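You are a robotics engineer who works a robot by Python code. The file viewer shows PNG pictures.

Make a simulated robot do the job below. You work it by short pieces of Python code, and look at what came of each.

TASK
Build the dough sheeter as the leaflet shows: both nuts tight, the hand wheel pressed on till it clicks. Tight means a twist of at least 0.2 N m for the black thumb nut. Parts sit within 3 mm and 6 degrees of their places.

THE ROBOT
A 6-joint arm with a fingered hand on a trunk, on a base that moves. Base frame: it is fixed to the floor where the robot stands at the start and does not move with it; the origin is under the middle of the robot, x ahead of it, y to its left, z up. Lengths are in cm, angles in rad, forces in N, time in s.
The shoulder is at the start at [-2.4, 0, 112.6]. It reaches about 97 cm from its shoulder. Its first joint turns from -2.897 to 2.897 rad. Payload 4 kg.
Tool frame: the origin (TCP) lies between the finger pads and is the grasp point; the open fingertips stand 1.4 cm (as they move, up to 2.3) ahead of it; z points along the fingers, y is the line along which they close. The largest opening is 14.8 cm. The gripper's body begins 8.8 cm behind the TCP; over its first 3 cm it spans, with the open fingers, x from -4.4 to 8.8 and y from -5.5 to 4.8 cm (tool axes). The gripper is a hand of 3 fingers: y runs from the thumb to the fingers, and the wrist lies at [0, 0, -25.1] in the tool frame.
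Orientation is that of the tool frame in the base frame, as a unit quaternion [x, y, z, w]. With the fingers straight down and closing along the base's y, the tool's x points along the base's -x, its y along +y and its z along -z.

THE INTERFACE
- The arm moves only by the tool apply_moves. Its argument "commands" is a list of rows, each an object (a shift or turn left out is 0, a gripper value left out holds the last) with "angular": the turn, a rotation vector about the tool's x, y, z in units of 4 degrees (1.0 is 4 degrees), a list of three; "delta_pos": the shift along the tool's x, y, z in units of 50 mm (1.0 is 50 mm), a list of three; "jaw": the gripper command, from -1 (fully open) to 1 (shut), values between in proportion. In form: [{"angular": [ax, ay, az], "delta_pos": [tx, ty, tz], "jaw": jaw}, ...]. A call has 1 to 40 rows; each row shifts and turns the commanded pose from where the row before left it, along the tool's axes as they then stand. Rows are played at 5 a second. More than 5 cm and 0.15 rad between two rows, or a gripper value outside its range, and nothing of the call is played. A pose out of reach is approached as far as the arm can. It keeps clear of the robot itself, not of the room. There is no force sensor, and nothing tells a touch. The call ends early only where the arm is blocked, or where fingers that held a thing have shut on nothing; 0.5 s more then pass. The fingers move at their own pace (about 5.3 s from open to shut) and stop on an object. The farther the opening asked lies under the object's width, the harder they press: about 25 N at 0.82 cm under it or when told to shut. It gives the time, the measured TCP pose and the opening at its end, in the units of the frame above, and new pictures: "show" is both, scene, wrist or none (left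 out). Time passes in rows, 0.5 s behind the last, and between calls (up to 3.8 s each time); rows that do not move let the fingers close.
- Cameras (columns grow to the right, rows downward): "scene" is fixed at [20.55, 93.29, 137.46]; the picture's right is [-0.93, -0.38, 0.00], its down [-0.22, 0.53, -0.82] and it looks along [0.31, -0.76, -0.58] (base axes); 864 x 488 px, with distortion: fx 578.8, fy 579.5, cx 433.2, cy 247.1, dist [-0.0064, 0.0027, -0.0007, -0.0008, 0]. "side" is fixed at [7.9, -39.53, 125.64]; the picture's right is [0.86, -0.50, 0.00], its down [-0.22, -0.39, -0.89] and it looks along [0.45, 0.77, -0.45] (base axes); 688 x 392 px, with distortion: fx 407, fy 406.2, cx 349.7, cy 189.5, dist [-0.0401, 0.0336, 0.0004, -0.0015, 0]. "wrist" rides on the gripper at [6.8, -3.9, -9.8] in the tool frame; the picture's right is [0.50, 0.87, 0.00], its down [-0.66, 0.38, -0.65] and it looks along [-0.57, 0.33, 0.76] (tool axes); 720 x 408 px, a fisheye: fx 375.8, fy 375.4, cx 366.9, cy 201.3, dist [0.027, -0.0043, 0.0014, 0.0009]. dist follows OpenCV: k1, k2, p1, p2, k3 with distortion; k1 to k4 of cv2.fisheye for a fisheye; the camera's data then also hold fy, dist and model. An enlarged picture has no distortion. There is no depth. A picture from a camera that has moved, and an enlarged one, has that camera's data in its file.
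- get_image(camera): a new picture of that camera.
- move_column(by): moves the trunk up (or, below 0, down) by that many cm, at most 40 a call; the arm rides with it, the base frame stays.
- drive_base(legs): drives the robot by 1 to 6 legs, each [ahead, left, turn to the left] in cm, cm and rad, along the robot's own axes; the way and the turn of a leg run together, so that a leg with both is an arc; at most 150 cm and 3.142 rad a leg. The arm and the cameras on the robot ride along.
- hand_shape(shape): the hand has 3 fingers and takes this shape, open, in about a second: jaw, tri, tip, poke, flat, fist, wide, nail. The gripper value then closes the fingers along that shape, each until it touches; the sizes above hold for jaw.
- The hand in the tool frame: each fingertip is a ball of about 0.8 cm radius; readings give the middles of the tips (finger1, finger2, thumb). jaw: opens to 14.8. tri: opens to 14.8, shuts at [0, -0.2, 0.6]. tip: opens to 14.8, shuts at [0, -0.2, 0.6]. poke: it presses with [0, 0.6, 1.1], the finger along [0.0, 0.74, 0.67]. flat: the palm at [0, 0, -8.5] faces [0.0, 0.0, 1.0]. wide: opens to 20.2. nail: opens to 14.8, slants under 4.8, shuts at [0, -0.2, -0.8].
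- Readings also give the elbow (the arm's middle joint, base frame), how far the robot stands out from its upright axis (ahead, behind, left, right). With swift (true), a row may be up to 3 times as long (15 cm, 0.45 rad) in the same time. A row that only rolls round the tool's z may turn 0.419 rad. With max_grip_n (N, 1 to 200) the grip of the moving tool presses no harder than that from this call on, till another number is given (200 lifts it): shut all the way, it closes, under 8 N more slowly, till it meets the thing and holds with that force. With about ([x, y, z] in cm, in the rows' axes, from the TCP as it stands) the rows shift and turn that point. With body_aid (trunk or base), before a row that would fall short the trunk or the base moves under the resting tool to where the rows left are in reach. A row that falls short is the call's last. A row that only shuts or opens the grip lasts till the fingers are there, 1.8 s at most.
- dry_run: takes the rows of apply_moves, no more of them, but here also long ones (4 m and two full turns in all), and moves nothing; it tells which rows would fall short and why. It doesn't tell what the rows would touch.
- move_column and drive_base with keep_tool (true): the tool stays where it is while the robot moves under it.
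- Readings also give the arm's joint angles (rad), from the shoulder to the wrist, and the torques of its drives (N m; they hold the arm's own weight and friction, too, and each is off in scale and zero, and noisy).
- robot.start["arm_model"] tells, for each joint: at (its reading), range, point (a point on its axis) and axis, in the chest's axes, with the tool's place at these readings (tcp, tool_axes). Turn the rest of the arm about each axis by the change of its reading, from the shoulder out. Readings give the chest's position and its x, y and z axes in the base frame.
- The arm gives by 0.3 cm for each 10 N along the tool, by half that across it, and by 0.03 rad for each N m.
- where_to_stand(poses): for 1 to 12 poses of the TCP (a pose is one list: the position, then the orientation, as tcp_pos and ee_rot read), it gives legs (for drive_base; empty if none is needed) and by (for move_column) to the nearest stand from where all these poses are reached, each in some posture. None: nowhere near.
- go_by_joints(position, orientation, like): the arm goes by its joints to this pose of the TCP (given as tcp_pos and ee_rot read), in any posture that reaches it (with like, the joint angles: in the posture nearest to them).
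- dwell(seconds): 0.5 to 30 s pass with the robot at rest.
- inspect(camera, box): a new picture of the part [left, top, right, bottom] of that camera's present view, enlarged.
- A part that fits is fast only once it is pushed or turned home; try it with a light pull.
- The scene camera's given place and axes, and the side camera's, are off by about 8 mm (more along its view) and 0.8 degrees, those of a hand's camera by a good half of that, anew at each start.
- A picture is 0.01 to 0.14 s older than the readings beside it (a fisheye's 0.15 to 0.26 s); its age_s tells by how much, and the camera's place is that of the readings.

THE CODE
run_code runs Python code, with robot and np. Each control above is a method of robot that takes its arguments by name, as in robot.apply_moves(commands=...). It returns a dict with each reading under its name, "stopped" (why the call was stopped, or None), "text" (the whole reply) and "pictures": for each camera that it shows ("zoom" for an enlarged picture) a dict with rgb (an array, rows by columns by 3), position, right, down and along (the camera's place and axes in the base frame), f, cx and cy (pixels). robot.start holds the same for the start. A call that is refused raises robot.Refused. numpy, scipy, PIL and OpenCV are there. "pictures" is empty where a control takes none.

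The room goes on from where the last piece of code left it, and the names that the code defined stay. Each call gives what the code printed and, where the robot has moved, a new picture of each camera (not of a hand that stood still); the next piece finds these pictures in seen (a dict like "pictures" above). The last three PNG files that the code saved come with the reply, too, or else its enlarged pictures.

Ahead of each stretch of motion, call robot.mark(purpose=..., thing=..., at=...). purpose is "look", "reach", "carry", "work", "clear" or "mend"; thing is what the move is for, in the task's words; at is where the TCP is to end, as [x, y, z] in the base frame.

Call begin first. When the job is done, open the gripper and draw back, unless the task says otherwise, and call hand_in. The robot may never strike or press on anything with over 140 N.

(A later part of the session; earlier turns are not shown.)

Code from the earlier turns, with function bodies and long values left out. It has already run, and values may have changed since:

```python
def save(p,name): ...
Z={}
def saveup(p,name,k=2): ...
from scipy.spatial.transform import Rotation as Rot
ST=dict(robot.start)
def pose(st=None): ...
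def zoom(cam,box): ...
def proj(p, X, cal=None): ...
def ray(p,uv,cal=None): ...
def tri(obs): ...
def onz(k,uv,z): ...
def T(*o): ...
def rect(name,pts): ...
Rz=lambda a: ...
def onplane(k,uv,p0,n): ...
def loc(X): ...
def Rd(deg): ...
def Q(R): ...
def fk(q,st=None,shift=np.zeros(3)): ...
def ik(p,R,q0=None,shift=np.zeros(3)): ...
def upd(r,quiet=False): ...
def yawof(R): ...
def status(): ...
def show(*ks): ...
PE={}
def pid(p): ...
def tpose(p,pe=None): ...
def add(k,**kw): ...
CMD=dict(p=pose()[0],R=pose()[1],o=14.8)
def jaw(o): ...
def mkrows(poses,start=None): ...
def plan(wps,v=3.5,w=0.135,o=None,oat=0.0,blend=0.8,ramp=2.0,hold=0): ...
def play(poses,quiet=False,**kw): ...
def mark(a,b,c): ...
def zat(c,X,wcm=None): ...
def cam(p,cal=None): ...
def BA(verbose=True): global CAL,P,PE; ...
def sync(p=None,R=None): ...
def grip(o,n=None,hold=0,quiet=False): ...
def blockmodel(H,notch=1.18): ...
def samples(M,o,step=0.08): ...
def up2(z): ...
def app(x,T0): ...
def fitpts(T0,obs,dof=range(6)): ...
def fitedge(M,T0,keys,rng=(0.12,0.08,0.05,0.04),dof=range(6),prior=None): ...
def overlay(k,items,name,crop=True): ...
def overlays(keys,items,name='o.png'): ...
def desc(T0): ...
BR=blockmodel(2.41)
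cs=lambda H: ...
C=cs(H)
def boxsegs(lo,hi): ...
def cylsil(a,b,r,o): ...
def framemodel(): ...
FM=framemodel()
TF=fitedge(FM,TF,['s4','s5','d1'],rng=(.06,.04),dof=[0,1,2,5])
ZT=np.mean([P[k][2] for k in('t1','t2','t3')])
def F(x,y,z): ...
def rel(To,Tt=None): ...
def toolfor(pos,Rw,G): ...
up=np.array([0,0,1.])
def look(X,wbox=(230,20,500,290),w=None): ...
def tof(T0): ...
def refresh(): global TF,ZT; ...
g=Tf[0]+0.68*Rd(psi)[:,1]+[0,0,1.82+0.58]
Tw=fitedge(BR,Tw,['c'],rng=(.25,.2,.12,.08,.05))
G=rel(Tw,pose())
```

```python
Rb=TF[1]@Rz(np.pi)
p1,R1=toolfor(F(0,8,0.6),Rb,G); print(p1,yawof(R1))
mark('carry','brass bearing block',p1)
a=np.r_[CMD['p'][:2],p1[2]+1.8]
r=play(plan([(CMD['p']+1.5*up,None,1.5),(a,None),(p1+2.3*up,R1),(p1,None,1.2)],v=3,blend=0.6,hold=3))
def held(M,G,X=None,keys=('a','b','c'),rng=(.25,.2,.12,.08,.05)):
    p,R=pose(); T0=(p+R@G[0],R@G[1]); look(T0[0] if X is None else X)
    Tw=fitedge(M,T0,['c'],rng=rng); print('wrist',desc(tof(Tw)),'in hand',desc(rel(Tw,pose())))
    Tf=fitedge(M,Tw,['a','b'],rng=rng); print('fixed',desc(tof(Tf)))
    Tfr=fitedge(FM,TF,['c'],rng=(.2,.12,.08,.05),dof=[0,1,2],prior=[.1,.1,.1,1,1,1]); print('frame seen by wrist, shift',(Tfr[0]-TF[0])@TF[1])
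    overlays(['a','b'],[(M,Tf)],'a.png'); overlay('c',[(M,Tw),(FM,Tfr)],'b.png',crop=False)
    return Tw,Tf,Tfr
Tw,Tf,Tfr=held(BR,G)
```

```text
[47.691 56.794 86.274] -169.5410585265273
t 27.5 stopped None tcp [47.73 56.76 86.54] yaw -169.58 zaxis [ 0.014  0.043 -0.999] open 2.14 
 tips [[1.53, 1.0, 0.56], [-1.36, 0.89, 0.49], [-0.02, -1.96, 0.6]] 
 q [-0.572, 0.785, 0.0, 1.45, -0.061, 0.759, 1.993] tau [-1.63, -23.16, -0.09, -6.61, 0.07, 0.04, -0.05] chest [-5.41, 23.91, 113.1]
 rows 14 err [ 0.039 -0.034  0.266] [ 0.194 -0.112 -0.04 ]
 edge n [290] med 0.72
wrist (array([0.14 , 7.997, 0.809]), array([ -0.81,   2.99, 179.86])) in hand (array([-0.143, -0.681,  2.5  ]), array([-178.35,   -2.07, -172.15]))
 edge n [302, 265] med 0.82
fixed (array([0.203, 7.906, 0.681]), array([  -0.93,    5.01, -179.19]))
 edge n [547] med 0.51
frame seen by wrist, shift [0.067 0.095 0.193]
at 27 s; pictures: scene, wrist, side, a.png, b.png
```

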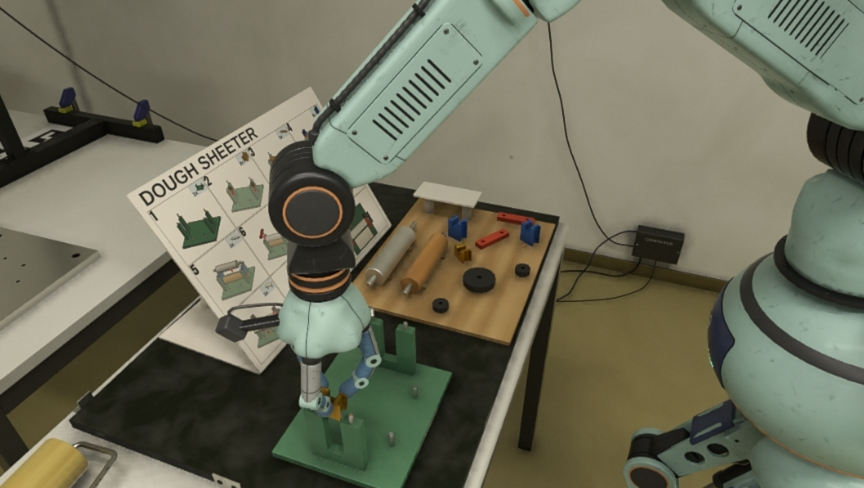

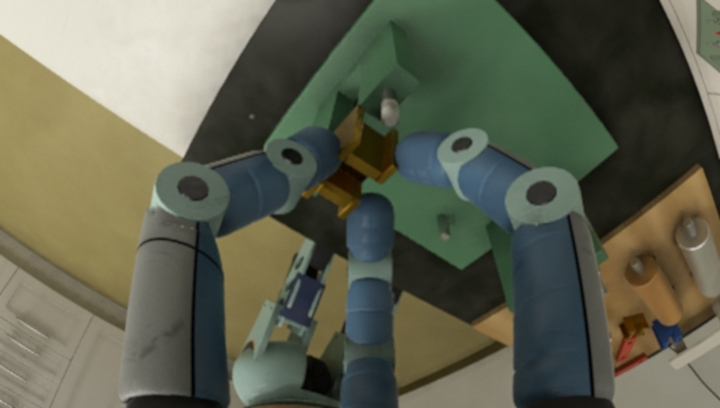

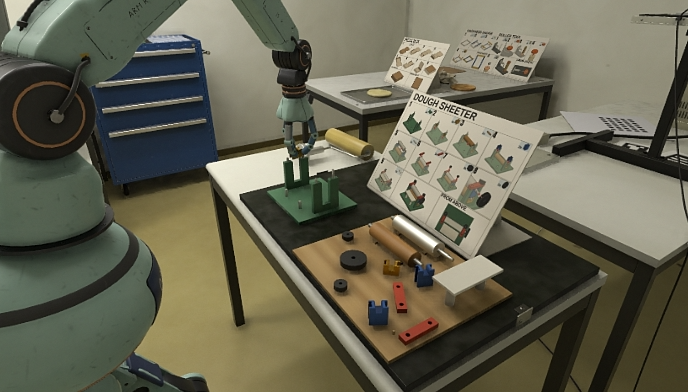

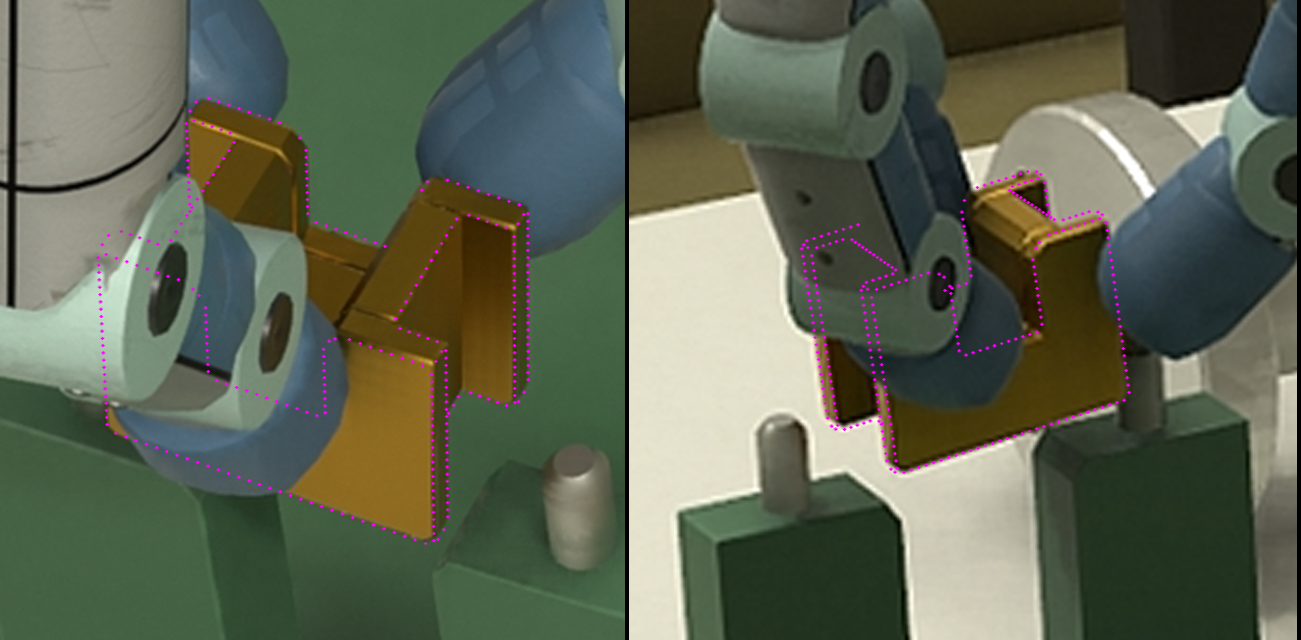

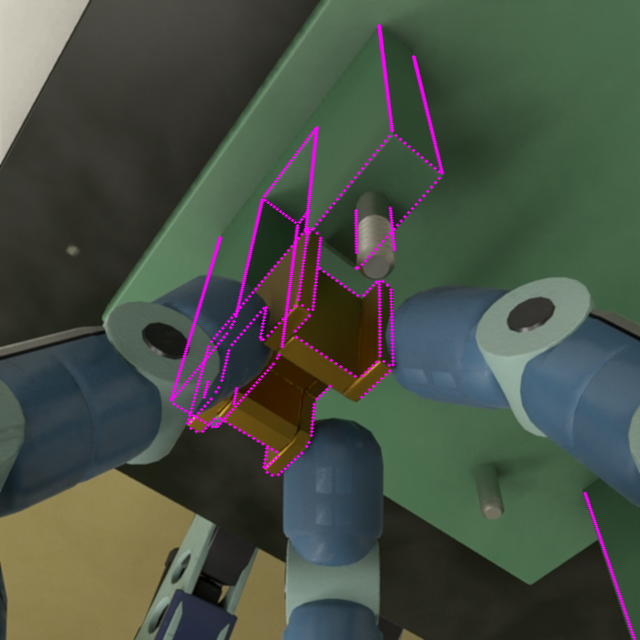

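```python
def fixwrist(keys=('c',),M=None):
    k=pid(Z[keys[0]]); PE.pop(k,None)
    Tfr=fitedge(M or FM,TF,list(keys),rng=(.25,.15,.08,.05),prior=[.15,.15,.15,.003,.003,.003])
    E=TF[1]@Tfr[1].T; p=np.array(k); PE[k]=np.r_[TF[0]+E@(p-Tfr[0])-p,Rot.from_matrix(E).as_rotvec()]
    print('true tcp - cmd',p+PE[k][:3]-CMD['p'],'PE',PE[k])
def held(M,G,X=None,rng=(.25,.2,.12,.08,.05),new=True):
    if new: look(CMD['p']+CMD['R']@G[0] if X is None else X)
    fixwrist(); p,R=tpose(Z['c']); T0=(p+R@G[0],R@G[1])
    Tw=fitedge(M,T0,['c'],rng=rng); print('wrist',desc(tof(Tw)),'in hand',desc(rel(Tw,(p,R))))
    Tf=fitedge(M,Tw,['a','b'],rng=rng); print('fixed',desc(tof(Tf)))
    Ta=fitedge(M,Tw,['a','b','c']); print('all  ',desc(tof(Ta)))
    overlays(['a','b','c'],[(M,Ta)],'a.png')
    return Ta
Ta=held(BR,rel(Tw,pose()),new=False)
G=rel(Ta)
p1,R1=toolfor(F(0,8,0.25),Rb,G); p2,_=toolfor(F(0,8,-0.9),Rb,G)
mark('carry','brass bearing block',p2)
r=play(plan([(p1,R1),(p2,None)],v=0.4,w=0.035,blend=0.3,hold=2))
Ta=held(BR,G); saveup(Z['c'],'b.png',1)
```

```text
edge n [598] med 0.56
true tcp - cmd [ 0.032 -0.102  0.153] PE [-0.008 -0.068 -0.113 -0.002  0.005  0.005]
 edge n [290] med 0.69
wrist (array([0.114, 7.923, 0.697]), array([  -0.69,    2.71, -179.84])) in hand (array([-0.143, -0.681,  2.498]), array([-178.35,   -2.07, -172.14]))
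 edge n [302, 264] med 0.83
fixed (array([0.203, 7.905, 0.68 ]), array([  -0.92,    5.02, -179.19]))
 edge n [287, 265, 271] med 0.89
all   (array([0.185, 7.929, 0.677]), array([  -1.2 ,    4.48, -179.2 ]))
t 30.0 stopped None tcp [47.75 56.8  84.68] yaw -170.31 zaxis [-0.067  0.014 -0.998] open 2.12 
 tips [[1.52, 0.93, 0.59], [-1.22, 0.81, 0.49], [-0.02, -1.96, 0.6]] 
 q [-0.564, 0.864, 0.0, 1.342, -0.028, 0.871, 1.979] tau [-1.92, -23.89, -0.24, -6.71, 0.09, 0.01, -0.03] chest [-5.41, 23.9, 113.1]
 rows 10 err [ 0.076 -0.112 -0.015] [-0.051  0.176  0.095]
 edge n [600] med 0.5
true tcp - cmd [ 0.067 -0.121  0.014] PE [-0.009 -0.009  0.029 -0.001  0.004  0.003]
 edge n [228] med 0.73
wrist (array([ 0.191,  7.961, -1.095]), array([   1.52,    4.12, -179.35])) in hand (array([ 0.106, -0.646,  2.561]), array([-177.5 ,   -8.15, -173.55]))
 edge n [294, 266] med 0.95
fixed (array([-0.014,  7.989, -0.951]), array([  1.36,   0.17, 178.65]))
 edge n [273, 262, 258] med 0.84
all   (array([-0.022,  8.005, -0.968]), array([  1.22,  -0.07, 178.62]))
at 30 s; pictures: scene, wrist, side, a.png, b.png
```

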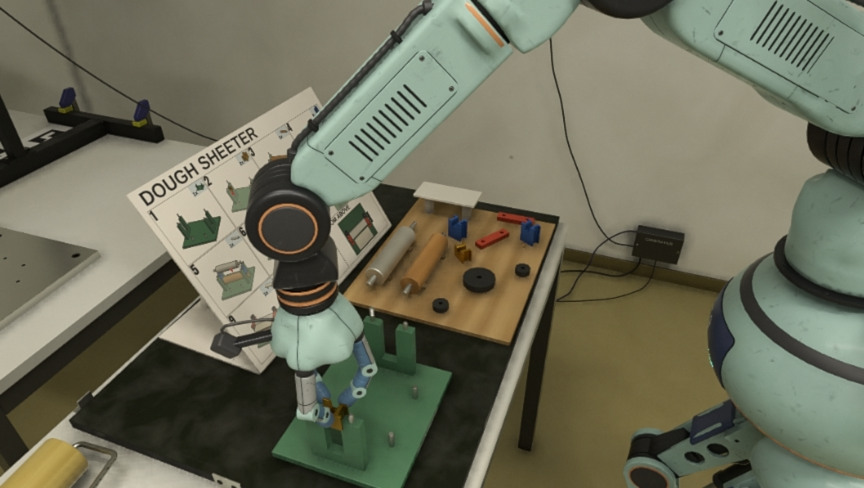

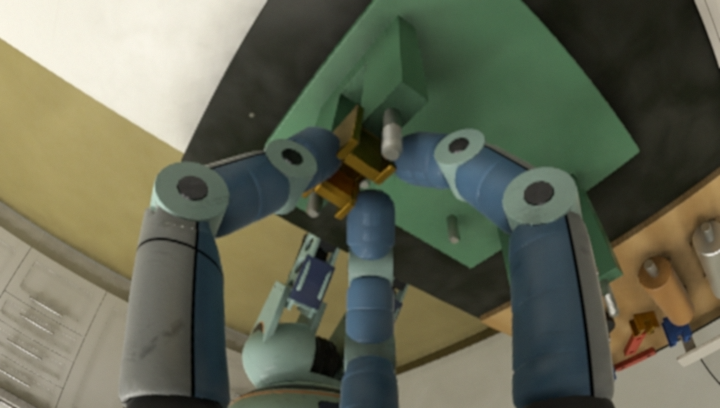

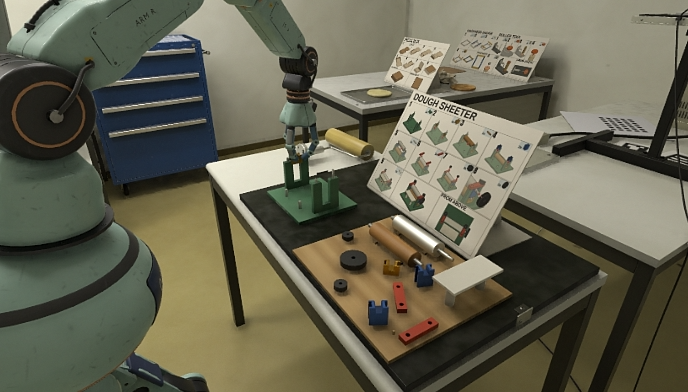

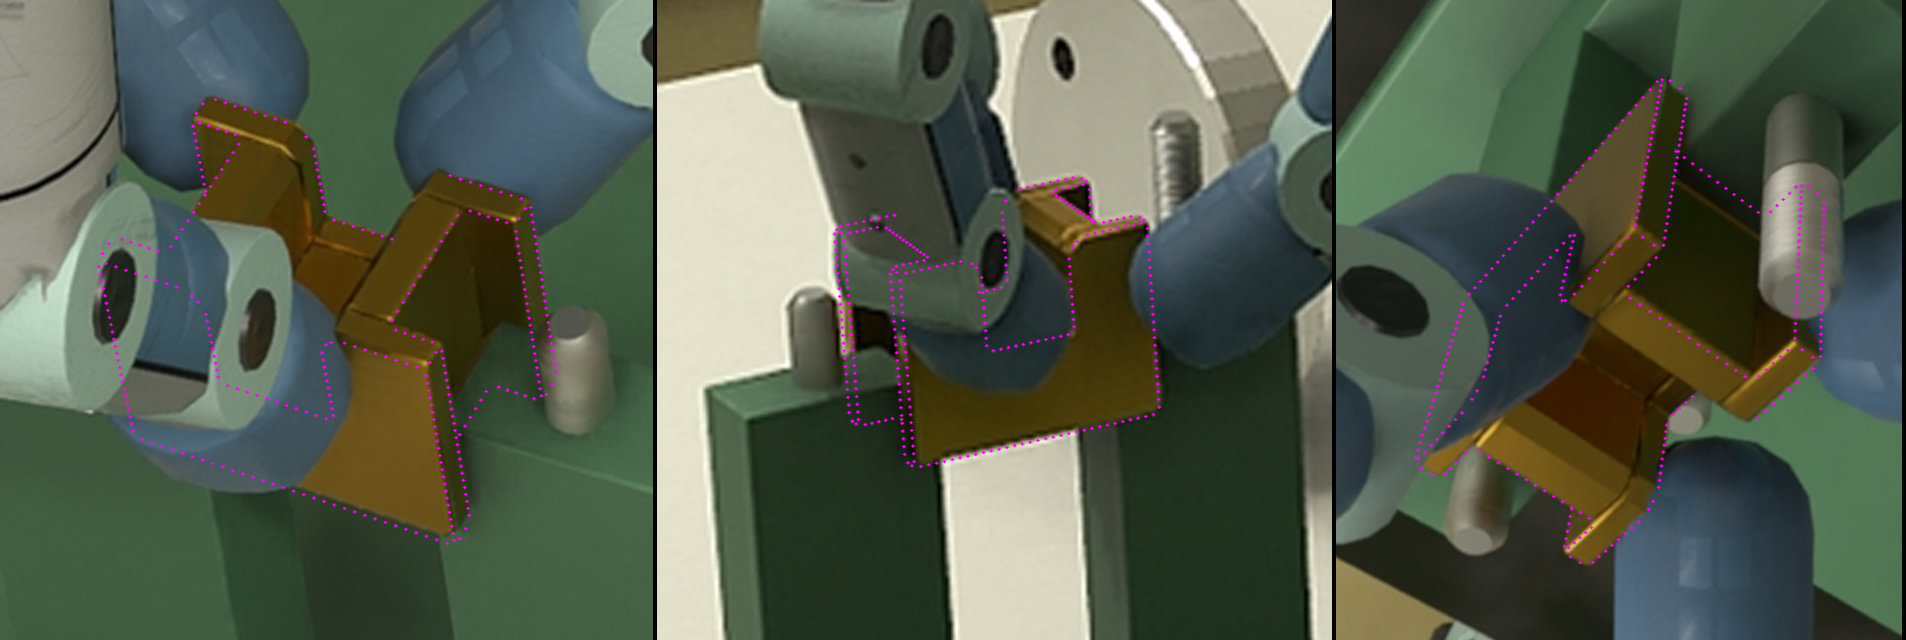

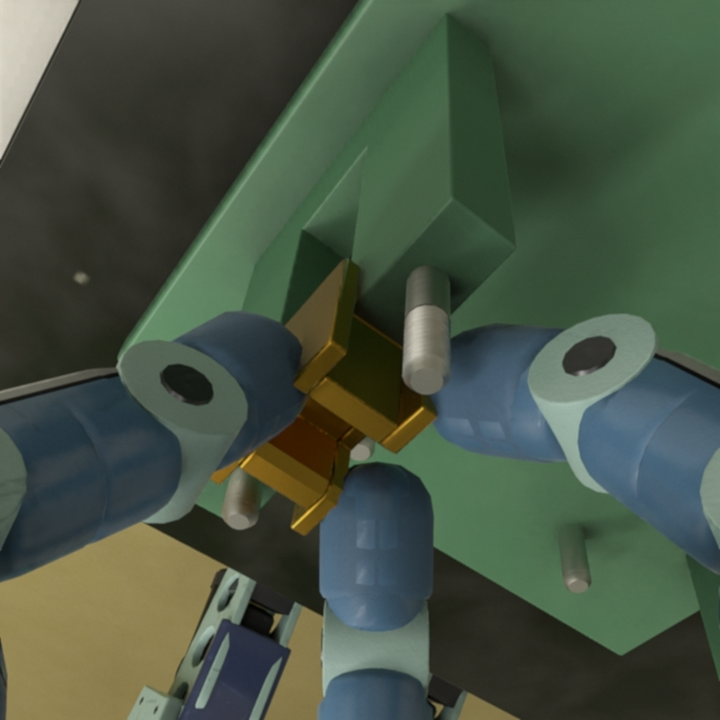

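```python
p2=CMD['p']+[0,0,-5.33]
mark('carry','brass bearing block',p2)
r=play(plan([(p2,None)],v=0.8,hold=1))
G=rel((F(0,8,-6.3),Rb)); Ta=held(BR,G); saveup(Z['a'],'b.png',1)
```

```text
t 32.3 stopped None tcp [47.58 56.93 79.37] yaw -170.31 zaxis [-0.067  0.014 -0.998] open 2.27 
 tips [[1.5, 1.05, 0.52], [-1.25, 0.8, 0.46], [0.05, -1.84, 0.48]] 
 q [-0.559, 0.967, 0.0, 1.311, -0.03, 0.801, 1.976] tau [-2.57, -25.23, 0.07, -6.84, 0.27, -0.41, -0.06] chest [-5.43, 23.89, 113.1]
 rows 10 err [-0.094  0.018  0.005] [-0.051  0.176  0.095]
 edge n [529] med 0.72
true tcp - cmd [-0.028 -0.112 -0.052] PE [ 0.066 -0.131 -0.057 -0.017  0.018 -0.003]
 edge n [174] med 0.6
wrist (array([-1.005,  7.304, -6.962]), array([   6.54,  -10.49, -178.57])) in hand (array([-0.986, -0.138,  3.113]), array([-173.24,    5.59, -174.61]))
 edge n [108, 112] med 0.92
fixed (array([-0.878,  7.39 , -7.039]), array([  -5.14,   -6.41, -171.5 ]))
 edge n [60, 75, 166] med 0.62
all   (array([-1.004,  7.306, -6.968]), array([   6.35,  -10.29, -178.58]))
at 32 s; pictures: scene, wrist, side, b.png
```

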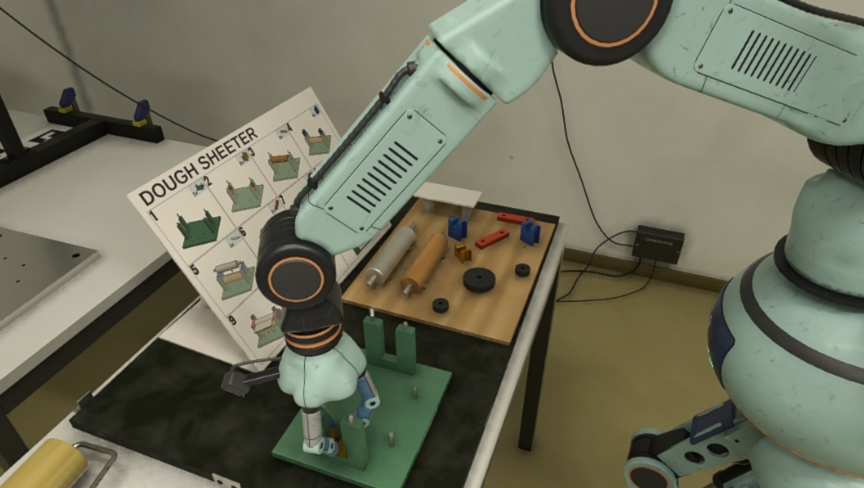

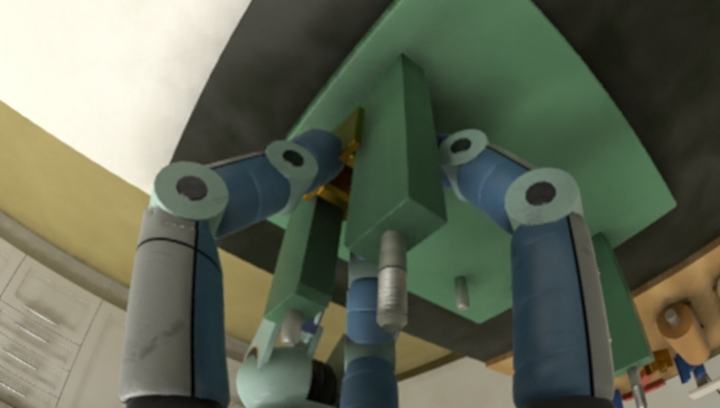

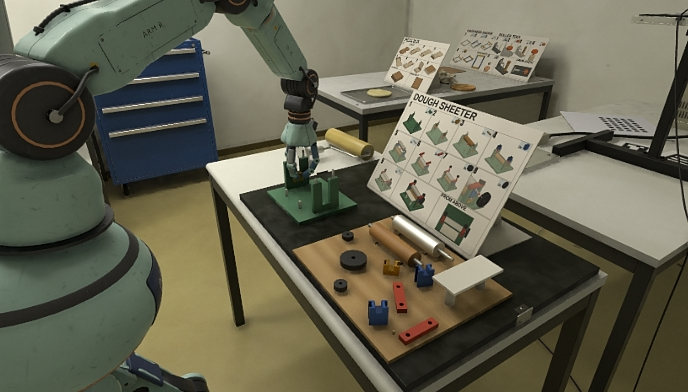

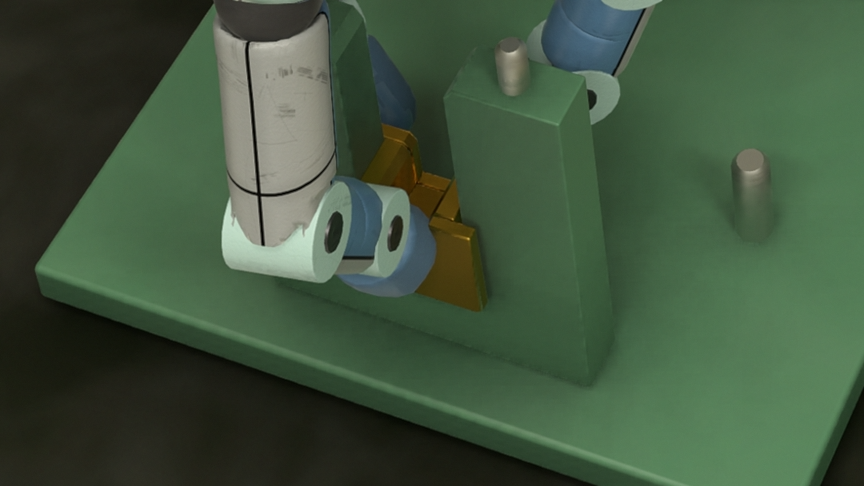

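```python
BL=blockmodel(3.92)
def fitblock(M,obs,keys,yaw0):
    Cc=cs(M['H']); X=onz(obs[0][0],obs[0][2],ZT+M['H']); T0=(np.r_[X[:2],ZT],Rz(np.radians(yaw0)))
    T0=fitpts(T0,[(k,Cc[n],uv) for k,n,uv in obs],dof=[0,1,5]); T0=fitedge(M,T0,keys,rng=(.06,.04),dof=[0,1,5]); print(desc(T0)); return T0
TB1=fitblock(BR,[('s1','a',(394,642)),('s1','b',(292,531)),('s1','c',(402,499)),('s1','d',(503,606)),('d2','a',(755,412)),('d2','b',(876,422)),('d2','c',(871,466)),('d2','d',(748,457))],['s1','d2'],-221)
def blockgrasp(T0,M):
    psi=desc(T0)[1][2]; return T0[0]+0.66*Rd(psi)[:,1]+[0,0,M['H']],Rd(psi)
g,Rg=blockgrasp(TB1,BR)
mark('clear','brass bearing block',CMD['p']+9*up)
grip(3.6,quiet=True)
mark('reach','second brass bearing block',g)
a=np.r_[CMD['p'][:2],89.3]
r=play(plan([(a,None,2.5),(np.r_[g[0],g[1]+14,88.5],Rg,4),(g+5*up,None),(g,None,1.5)],blend=0.6,hold=2))
look(g); Tw=fitedge(BR,TB1,['c'],rng=(.25,.2,.12,.08,.05),dof=[0,1,2,5],prior=[.15,.15,.1,1,1,1]); print(desc(rel(Tw,pose()))); overlay('c',[(BR,Tw)],'a.png',crop=False)
saveup(zat('scene',F(0,8,-4)),'b.png',1)
```

```text
pt rms 1.32
 edge n [365, 403] med 0.62
(array([47.825, 12.575, 74.569]), array([  0.  ,   0.  , 138.44]))
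t 38.3 stopped None tcp [47.46 11.99 76.95] yaw 138.67 zaxis [-0.     0.004 -1.   ] open 3.76 
 tips [[2.22, 1.28, 0.46], [-2.29, 1.3, 0.6], [-0.07, -2.6, 0.57]] 
 q [0.229, 0.822, 0.0, 1.737, 0.075, 0.456, 1.997] tau [0.49, -21.7, 0.26, -4.47, 0.08, -0.03, -0.08] chest [-5.42, 23.9, 113.1]
 rows 24 err [ 0.073 -0.092 -0.029] [0.255 0.026 0.233]
 edge n [384] med 0.44
(array([-0.015, -0.594,  2.321]), array([-179.83,   -0.19, -179.86]))
at 38 s; pictures: scene, wrist, side, a.png, b.png
```

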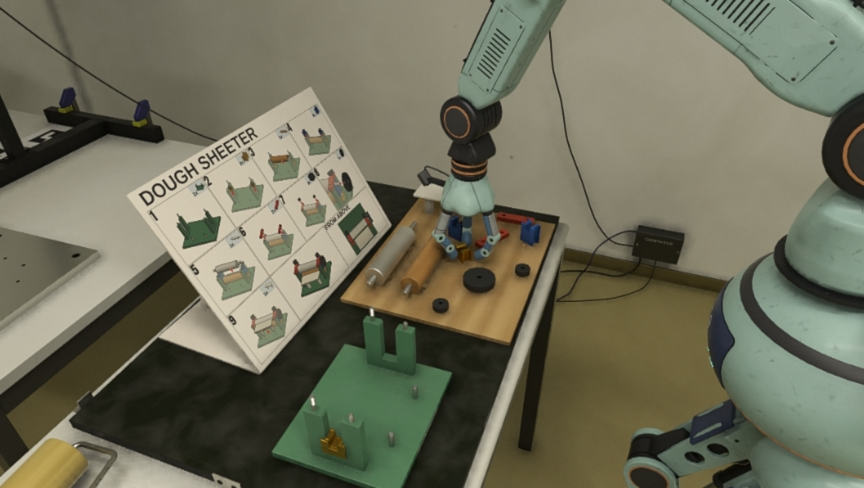

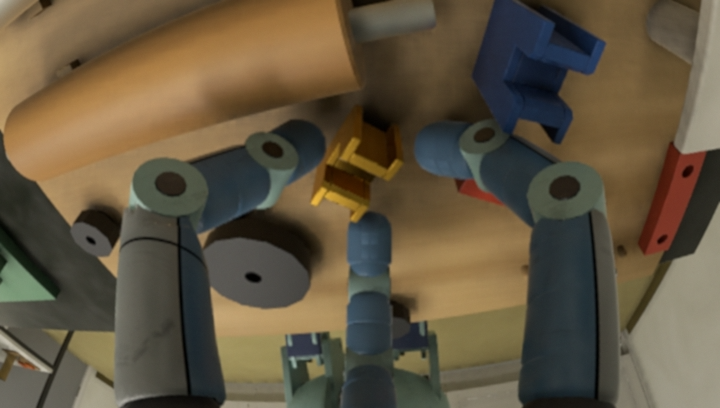

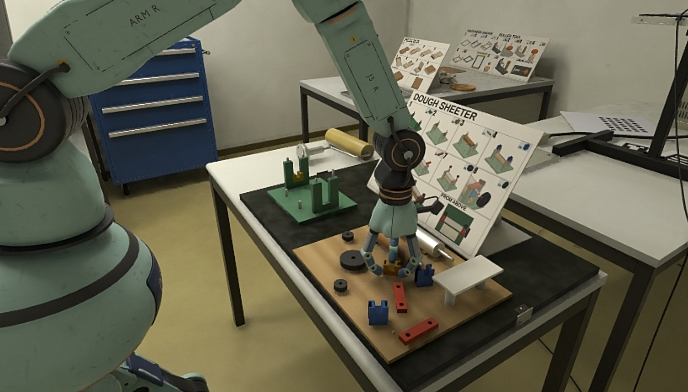

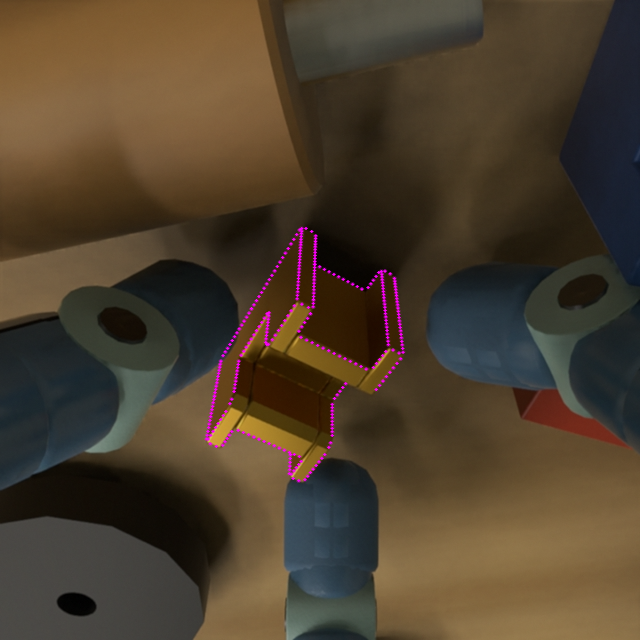

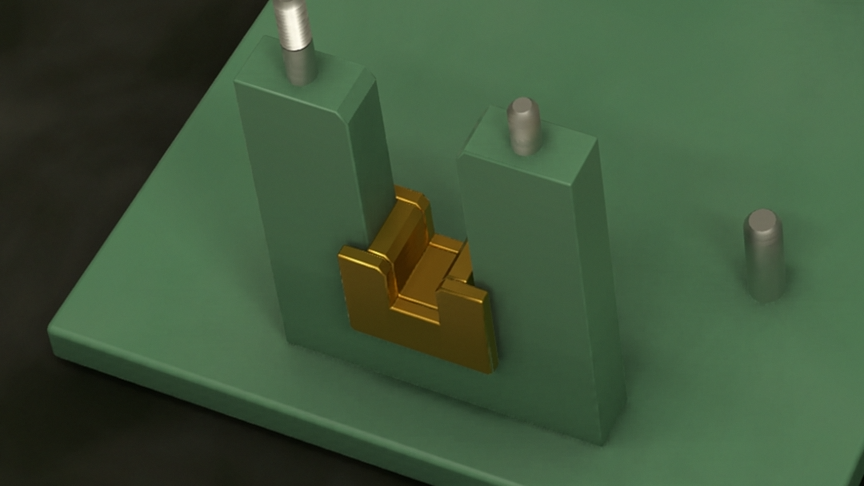

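```python
def blockgrip():
    r=robot.apply_moves(commands=[{'jaw':jaw(2.45)},{'jaw':jaw(2.08)},{},{},{}],max_grip_n=10); upd(r)
def inhand(M,T0):
    look(T0[0]); Tw=fitedge(M,T0,['c'],rng=(.35,.3,.25,.2,.12,.08,.05)); G=rel(Tw,tpose(Z['c'])); print(desc(G)); print('tips in part',(np.array(ST['fingertips'])-G[0])@G[1]); overlay('c',[(M,Tw)],'c.png',crop=False); return G
blockgrip(); G=inhand(BR,Tw)
```

```text
t 40.4 stopped None tcp [47.44 11.97 76.99] yaw 138.53 zaxis [-0.     0.004 -1.   ] open 2.49 
 tips [[1.09, 0.69, 0.3], [-1.35, 0.89, 0.47], [-0.02, -1.87, 0.51]] 
 q [0.23, 0.82, 0.0, 1.738, 0.075, 0.456, 1.995] tau [0.35, -21.16, 0.13, -4.53, 0.09, 0.06, -0.02] chest [-5.43, 23.9, 113.1]
 edge n [284] med 0.6
(array([ 0.139, -0.434,  2.597]), array([-173.03,  -10.05,  168.46]))
tips in part [[-1.097  1.541  1.965]
 [ 1.326  1.283  2.256]
 [-0.494 -1.182  2.191]]
at 40 s; pictures: scene, wrist, side, c.png
```

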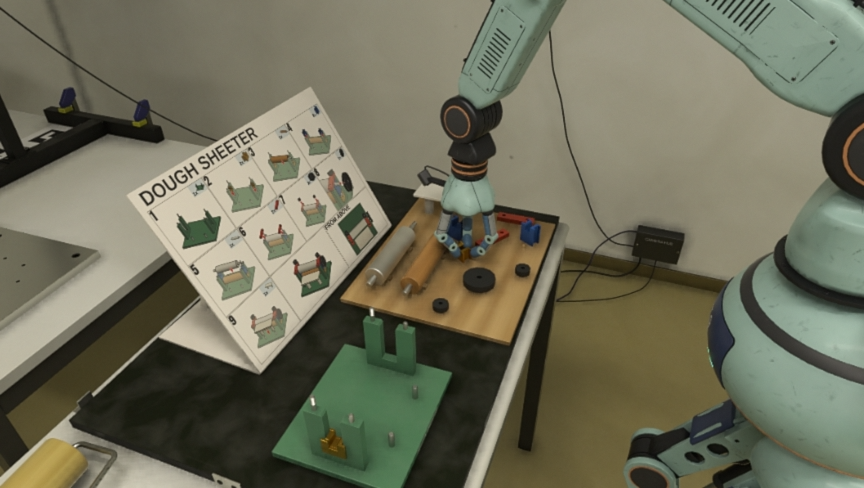

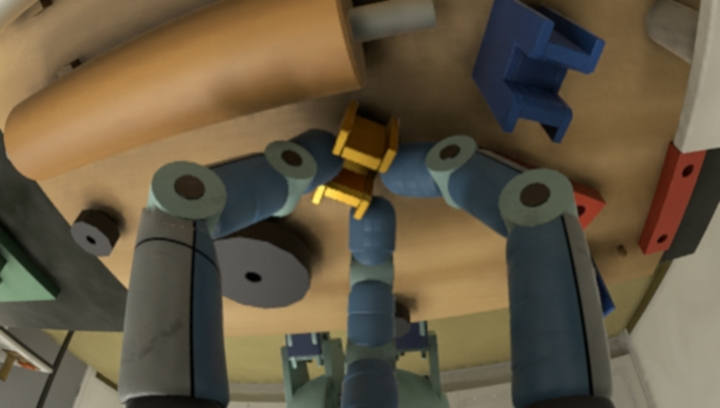

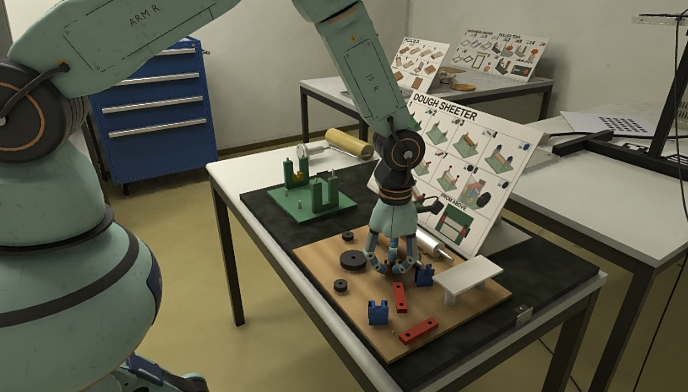

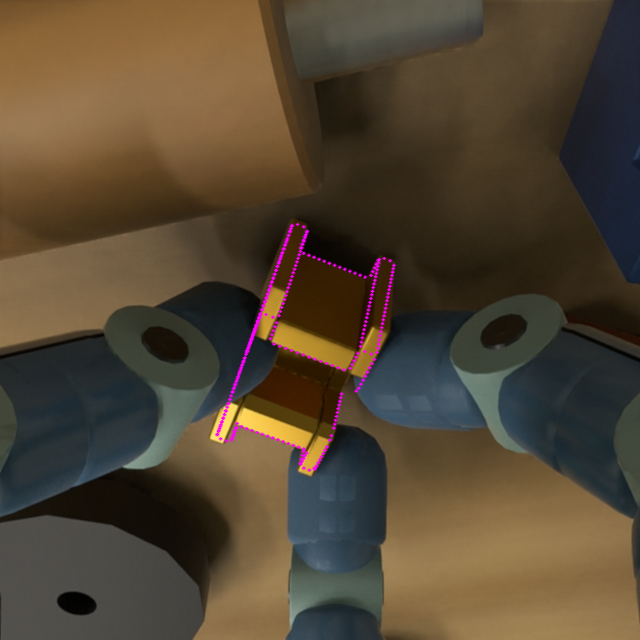

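```python
r=upd(robot.dwell(seconds=0.8)); look(g); show('a','b','c')
```

```text
t 41.2 stopped None tcp [47.46 11.99 76.98] yaw 138.53 zaxis [-0.     0.004 -1.   ] open 2.49 
 tips [[0.94, 0.7, 0.2], [-1.19, 1.09, 0.37], [-0.02, -1.87, 0.51]] 
 q [0.229, 0.822, 0.0, 1.737, 0.077, 0.456, 1.995] tau [1.06, -20.67, -0.27, -4.8, 0.04, 0.02, -0.09] chest [-5.42, 23.91, 113.1]
at 41 s; pictures: scene, wrist, side, a.png, b.png, c.png
```

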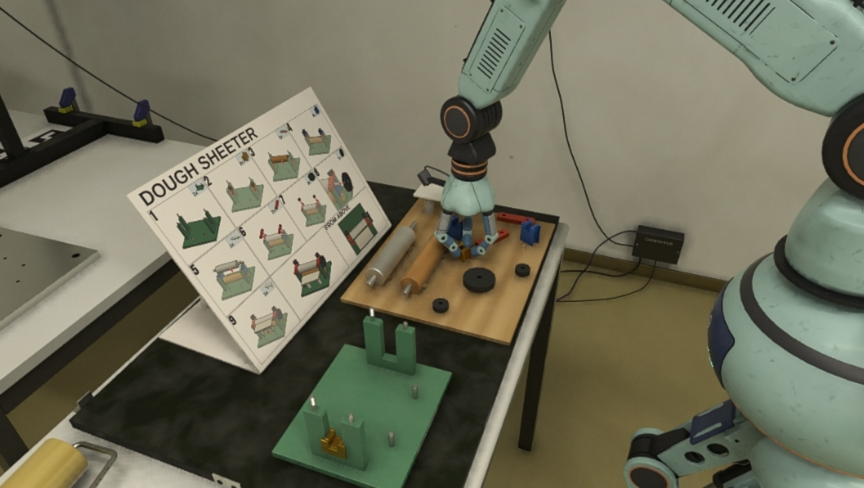

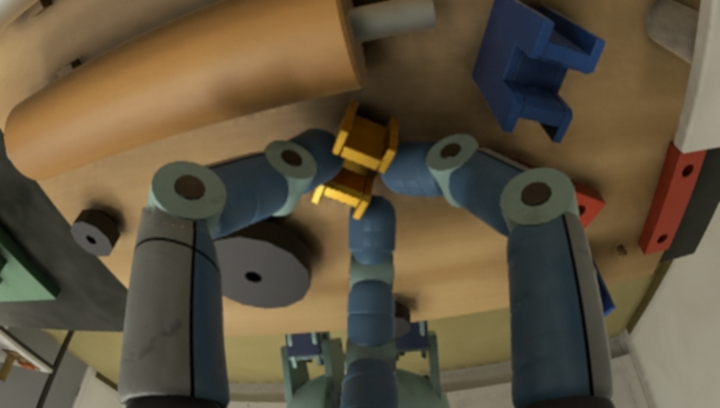

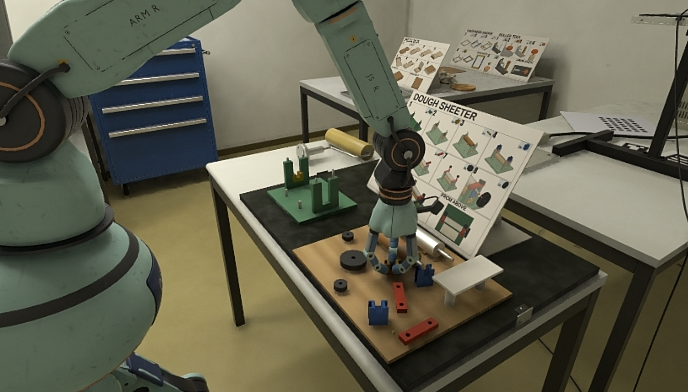

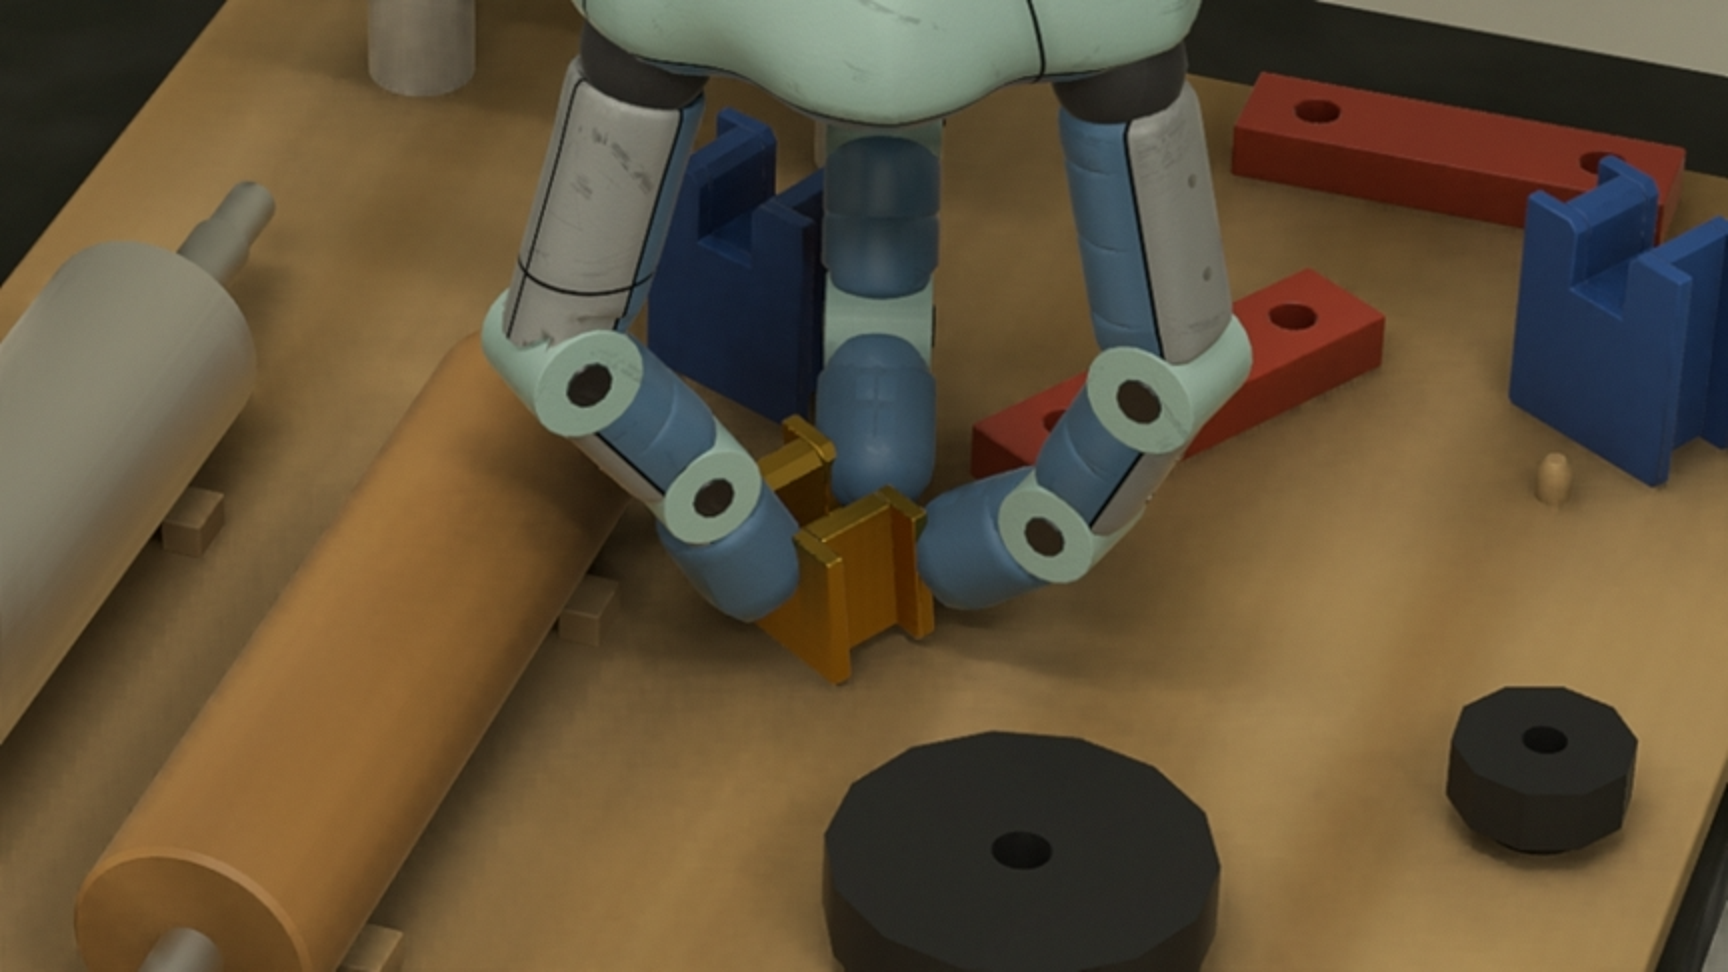

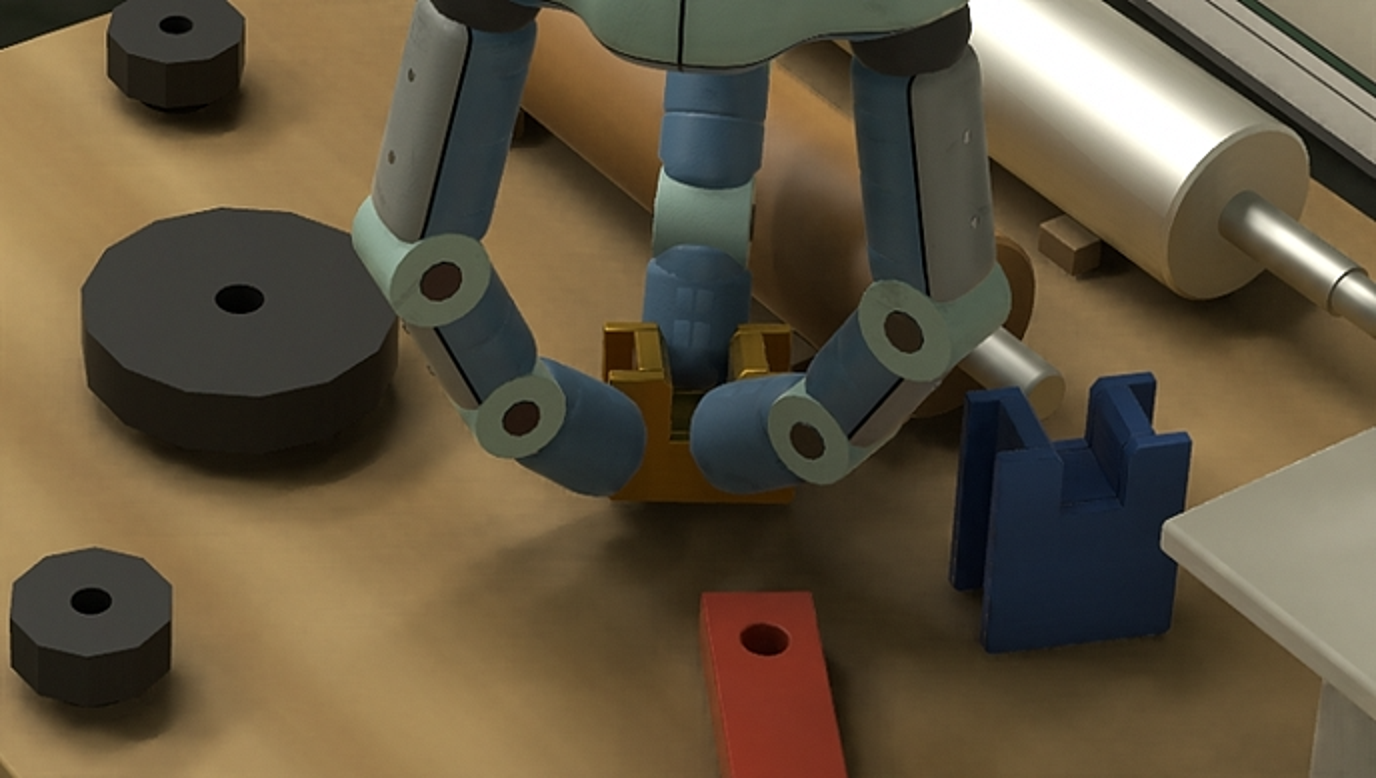

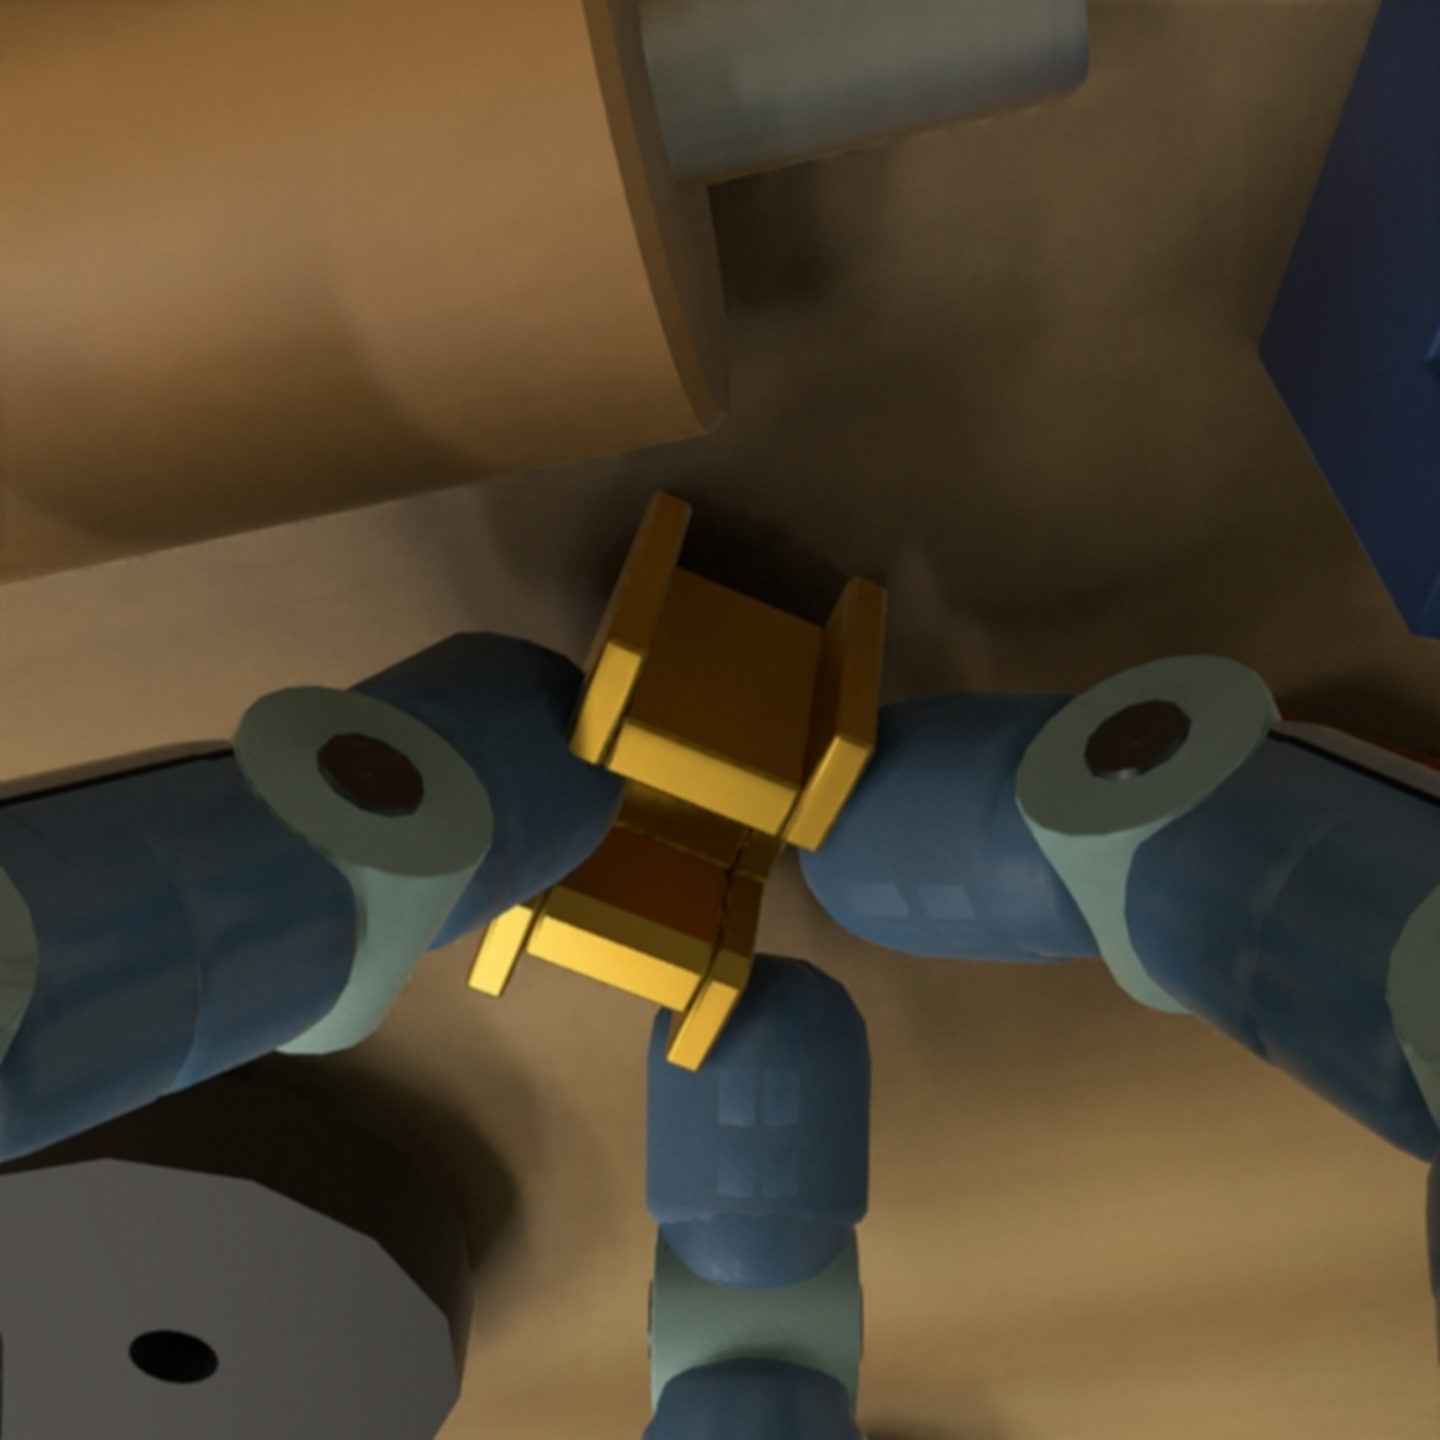

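```python
Tw=fitpts(TB1,[('c',C['a'],(467,986)),('c',C['b'],(609,640)),('c',C['c'],(874,748)),('c',C['d'],(697,1072)),('c',C['b0'],(660,489)),('c',C['c0'],(887,587)),('a',C['a'],(832,569)),('a',C['d'],(926,513)),('a',C['a0'],(838,686)),('b',C['a'],(603,324)),('b',C['b'],(790,324))]); print(desc(rel(Tw)))
Tw=fitedge(BR,Tw,['a','b','c']); G=rel(Tw); print(desc(G)); print('tips in part',(np.array(ST['fingertips'])-G[0])@G[1])
p1,R1=toolfor(F(0,-8,0.6),Rb,G); print(p1,yawof(R1),R1[:,2])
```

```text
pt rms 2.51
(array([ 0.257, -0.533,  2.321]), array([-173.62,    0.  ,  171.63]))
 edge n [250, 216, 326] med 0.94
(array([ 0.245, -0.539,  2.322]), array([-173.6 ,    0.04,  171.98]))
tips in part [[-0.513  1.552  1.961]
 [ 1.65   1.622  1.781]
 [ 0.078 -1.144  1.951]]
[47.807 40.756 86.109] 174.64444959207987 [-0.004  0.111 -0.994]
at 41 s; pictures: none, as the robot has not moved
```

```python
mark('carry','second brass bearing block',p1)
r=play(plan([(CMD['p']+2.5*up,None,1.5),(np.r_[p1[0],p1[1]-13,p1[2]+2.5],R1),(p1+2.3*up,R1),(p1,None,1.2)],blend=0.6,hold=2))
Ta=held(BR,G)
```

```text
t 45.1 stopped None tcp [47.8  40.5  86.06] yaw 174.55 zaxis [-0.009  0.11  -0.994] open 2.26 
 tips [[1.21, 0.81, 0.31], [-1.46, 0.96, 0.48], [-0.03, -1.88, 0.63]] 
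 q [-0.274, 0.649, 0.0, 1.737, 0.129, 0.611, 1.827] tau [-0.9, -21.32, -0.19, -5.79, 0.14, 0.02, -0.06] chest [-5.42, 23.9, 113.1]
 rows 17 err [-0.007 -0.256 -0.049] [-0.057  0.261 -0.095]
 edge n [463] med 0.5
true tcp - cmd [-0.009 -0.117 -0.302] PE [-0.002  0.139 -0.253 -0.009  0.022  0.017]
 edge n [355] med 0.67
wrist (array([-0.123, -8.037,  0.314]), array([  -1.43,   -6.29, -174.21])) in hand (array([ 0.196, -0.632,  2.302]), array([-175.41,    5.27,  167.59]))
 edge n [256, 222] med 0.91
fixed (array([-0.075, -7.983,  0.448]), array([  -1.07,   -2.63, -177.33]))
 edge n [224, 162, 347] med 0.94
all   (array([-0.086, -8.034,  0.306]), array([  -1.37,   -4.83, -174.21]))
at 45 s; pictures: scene, wrist, side, a.png
```

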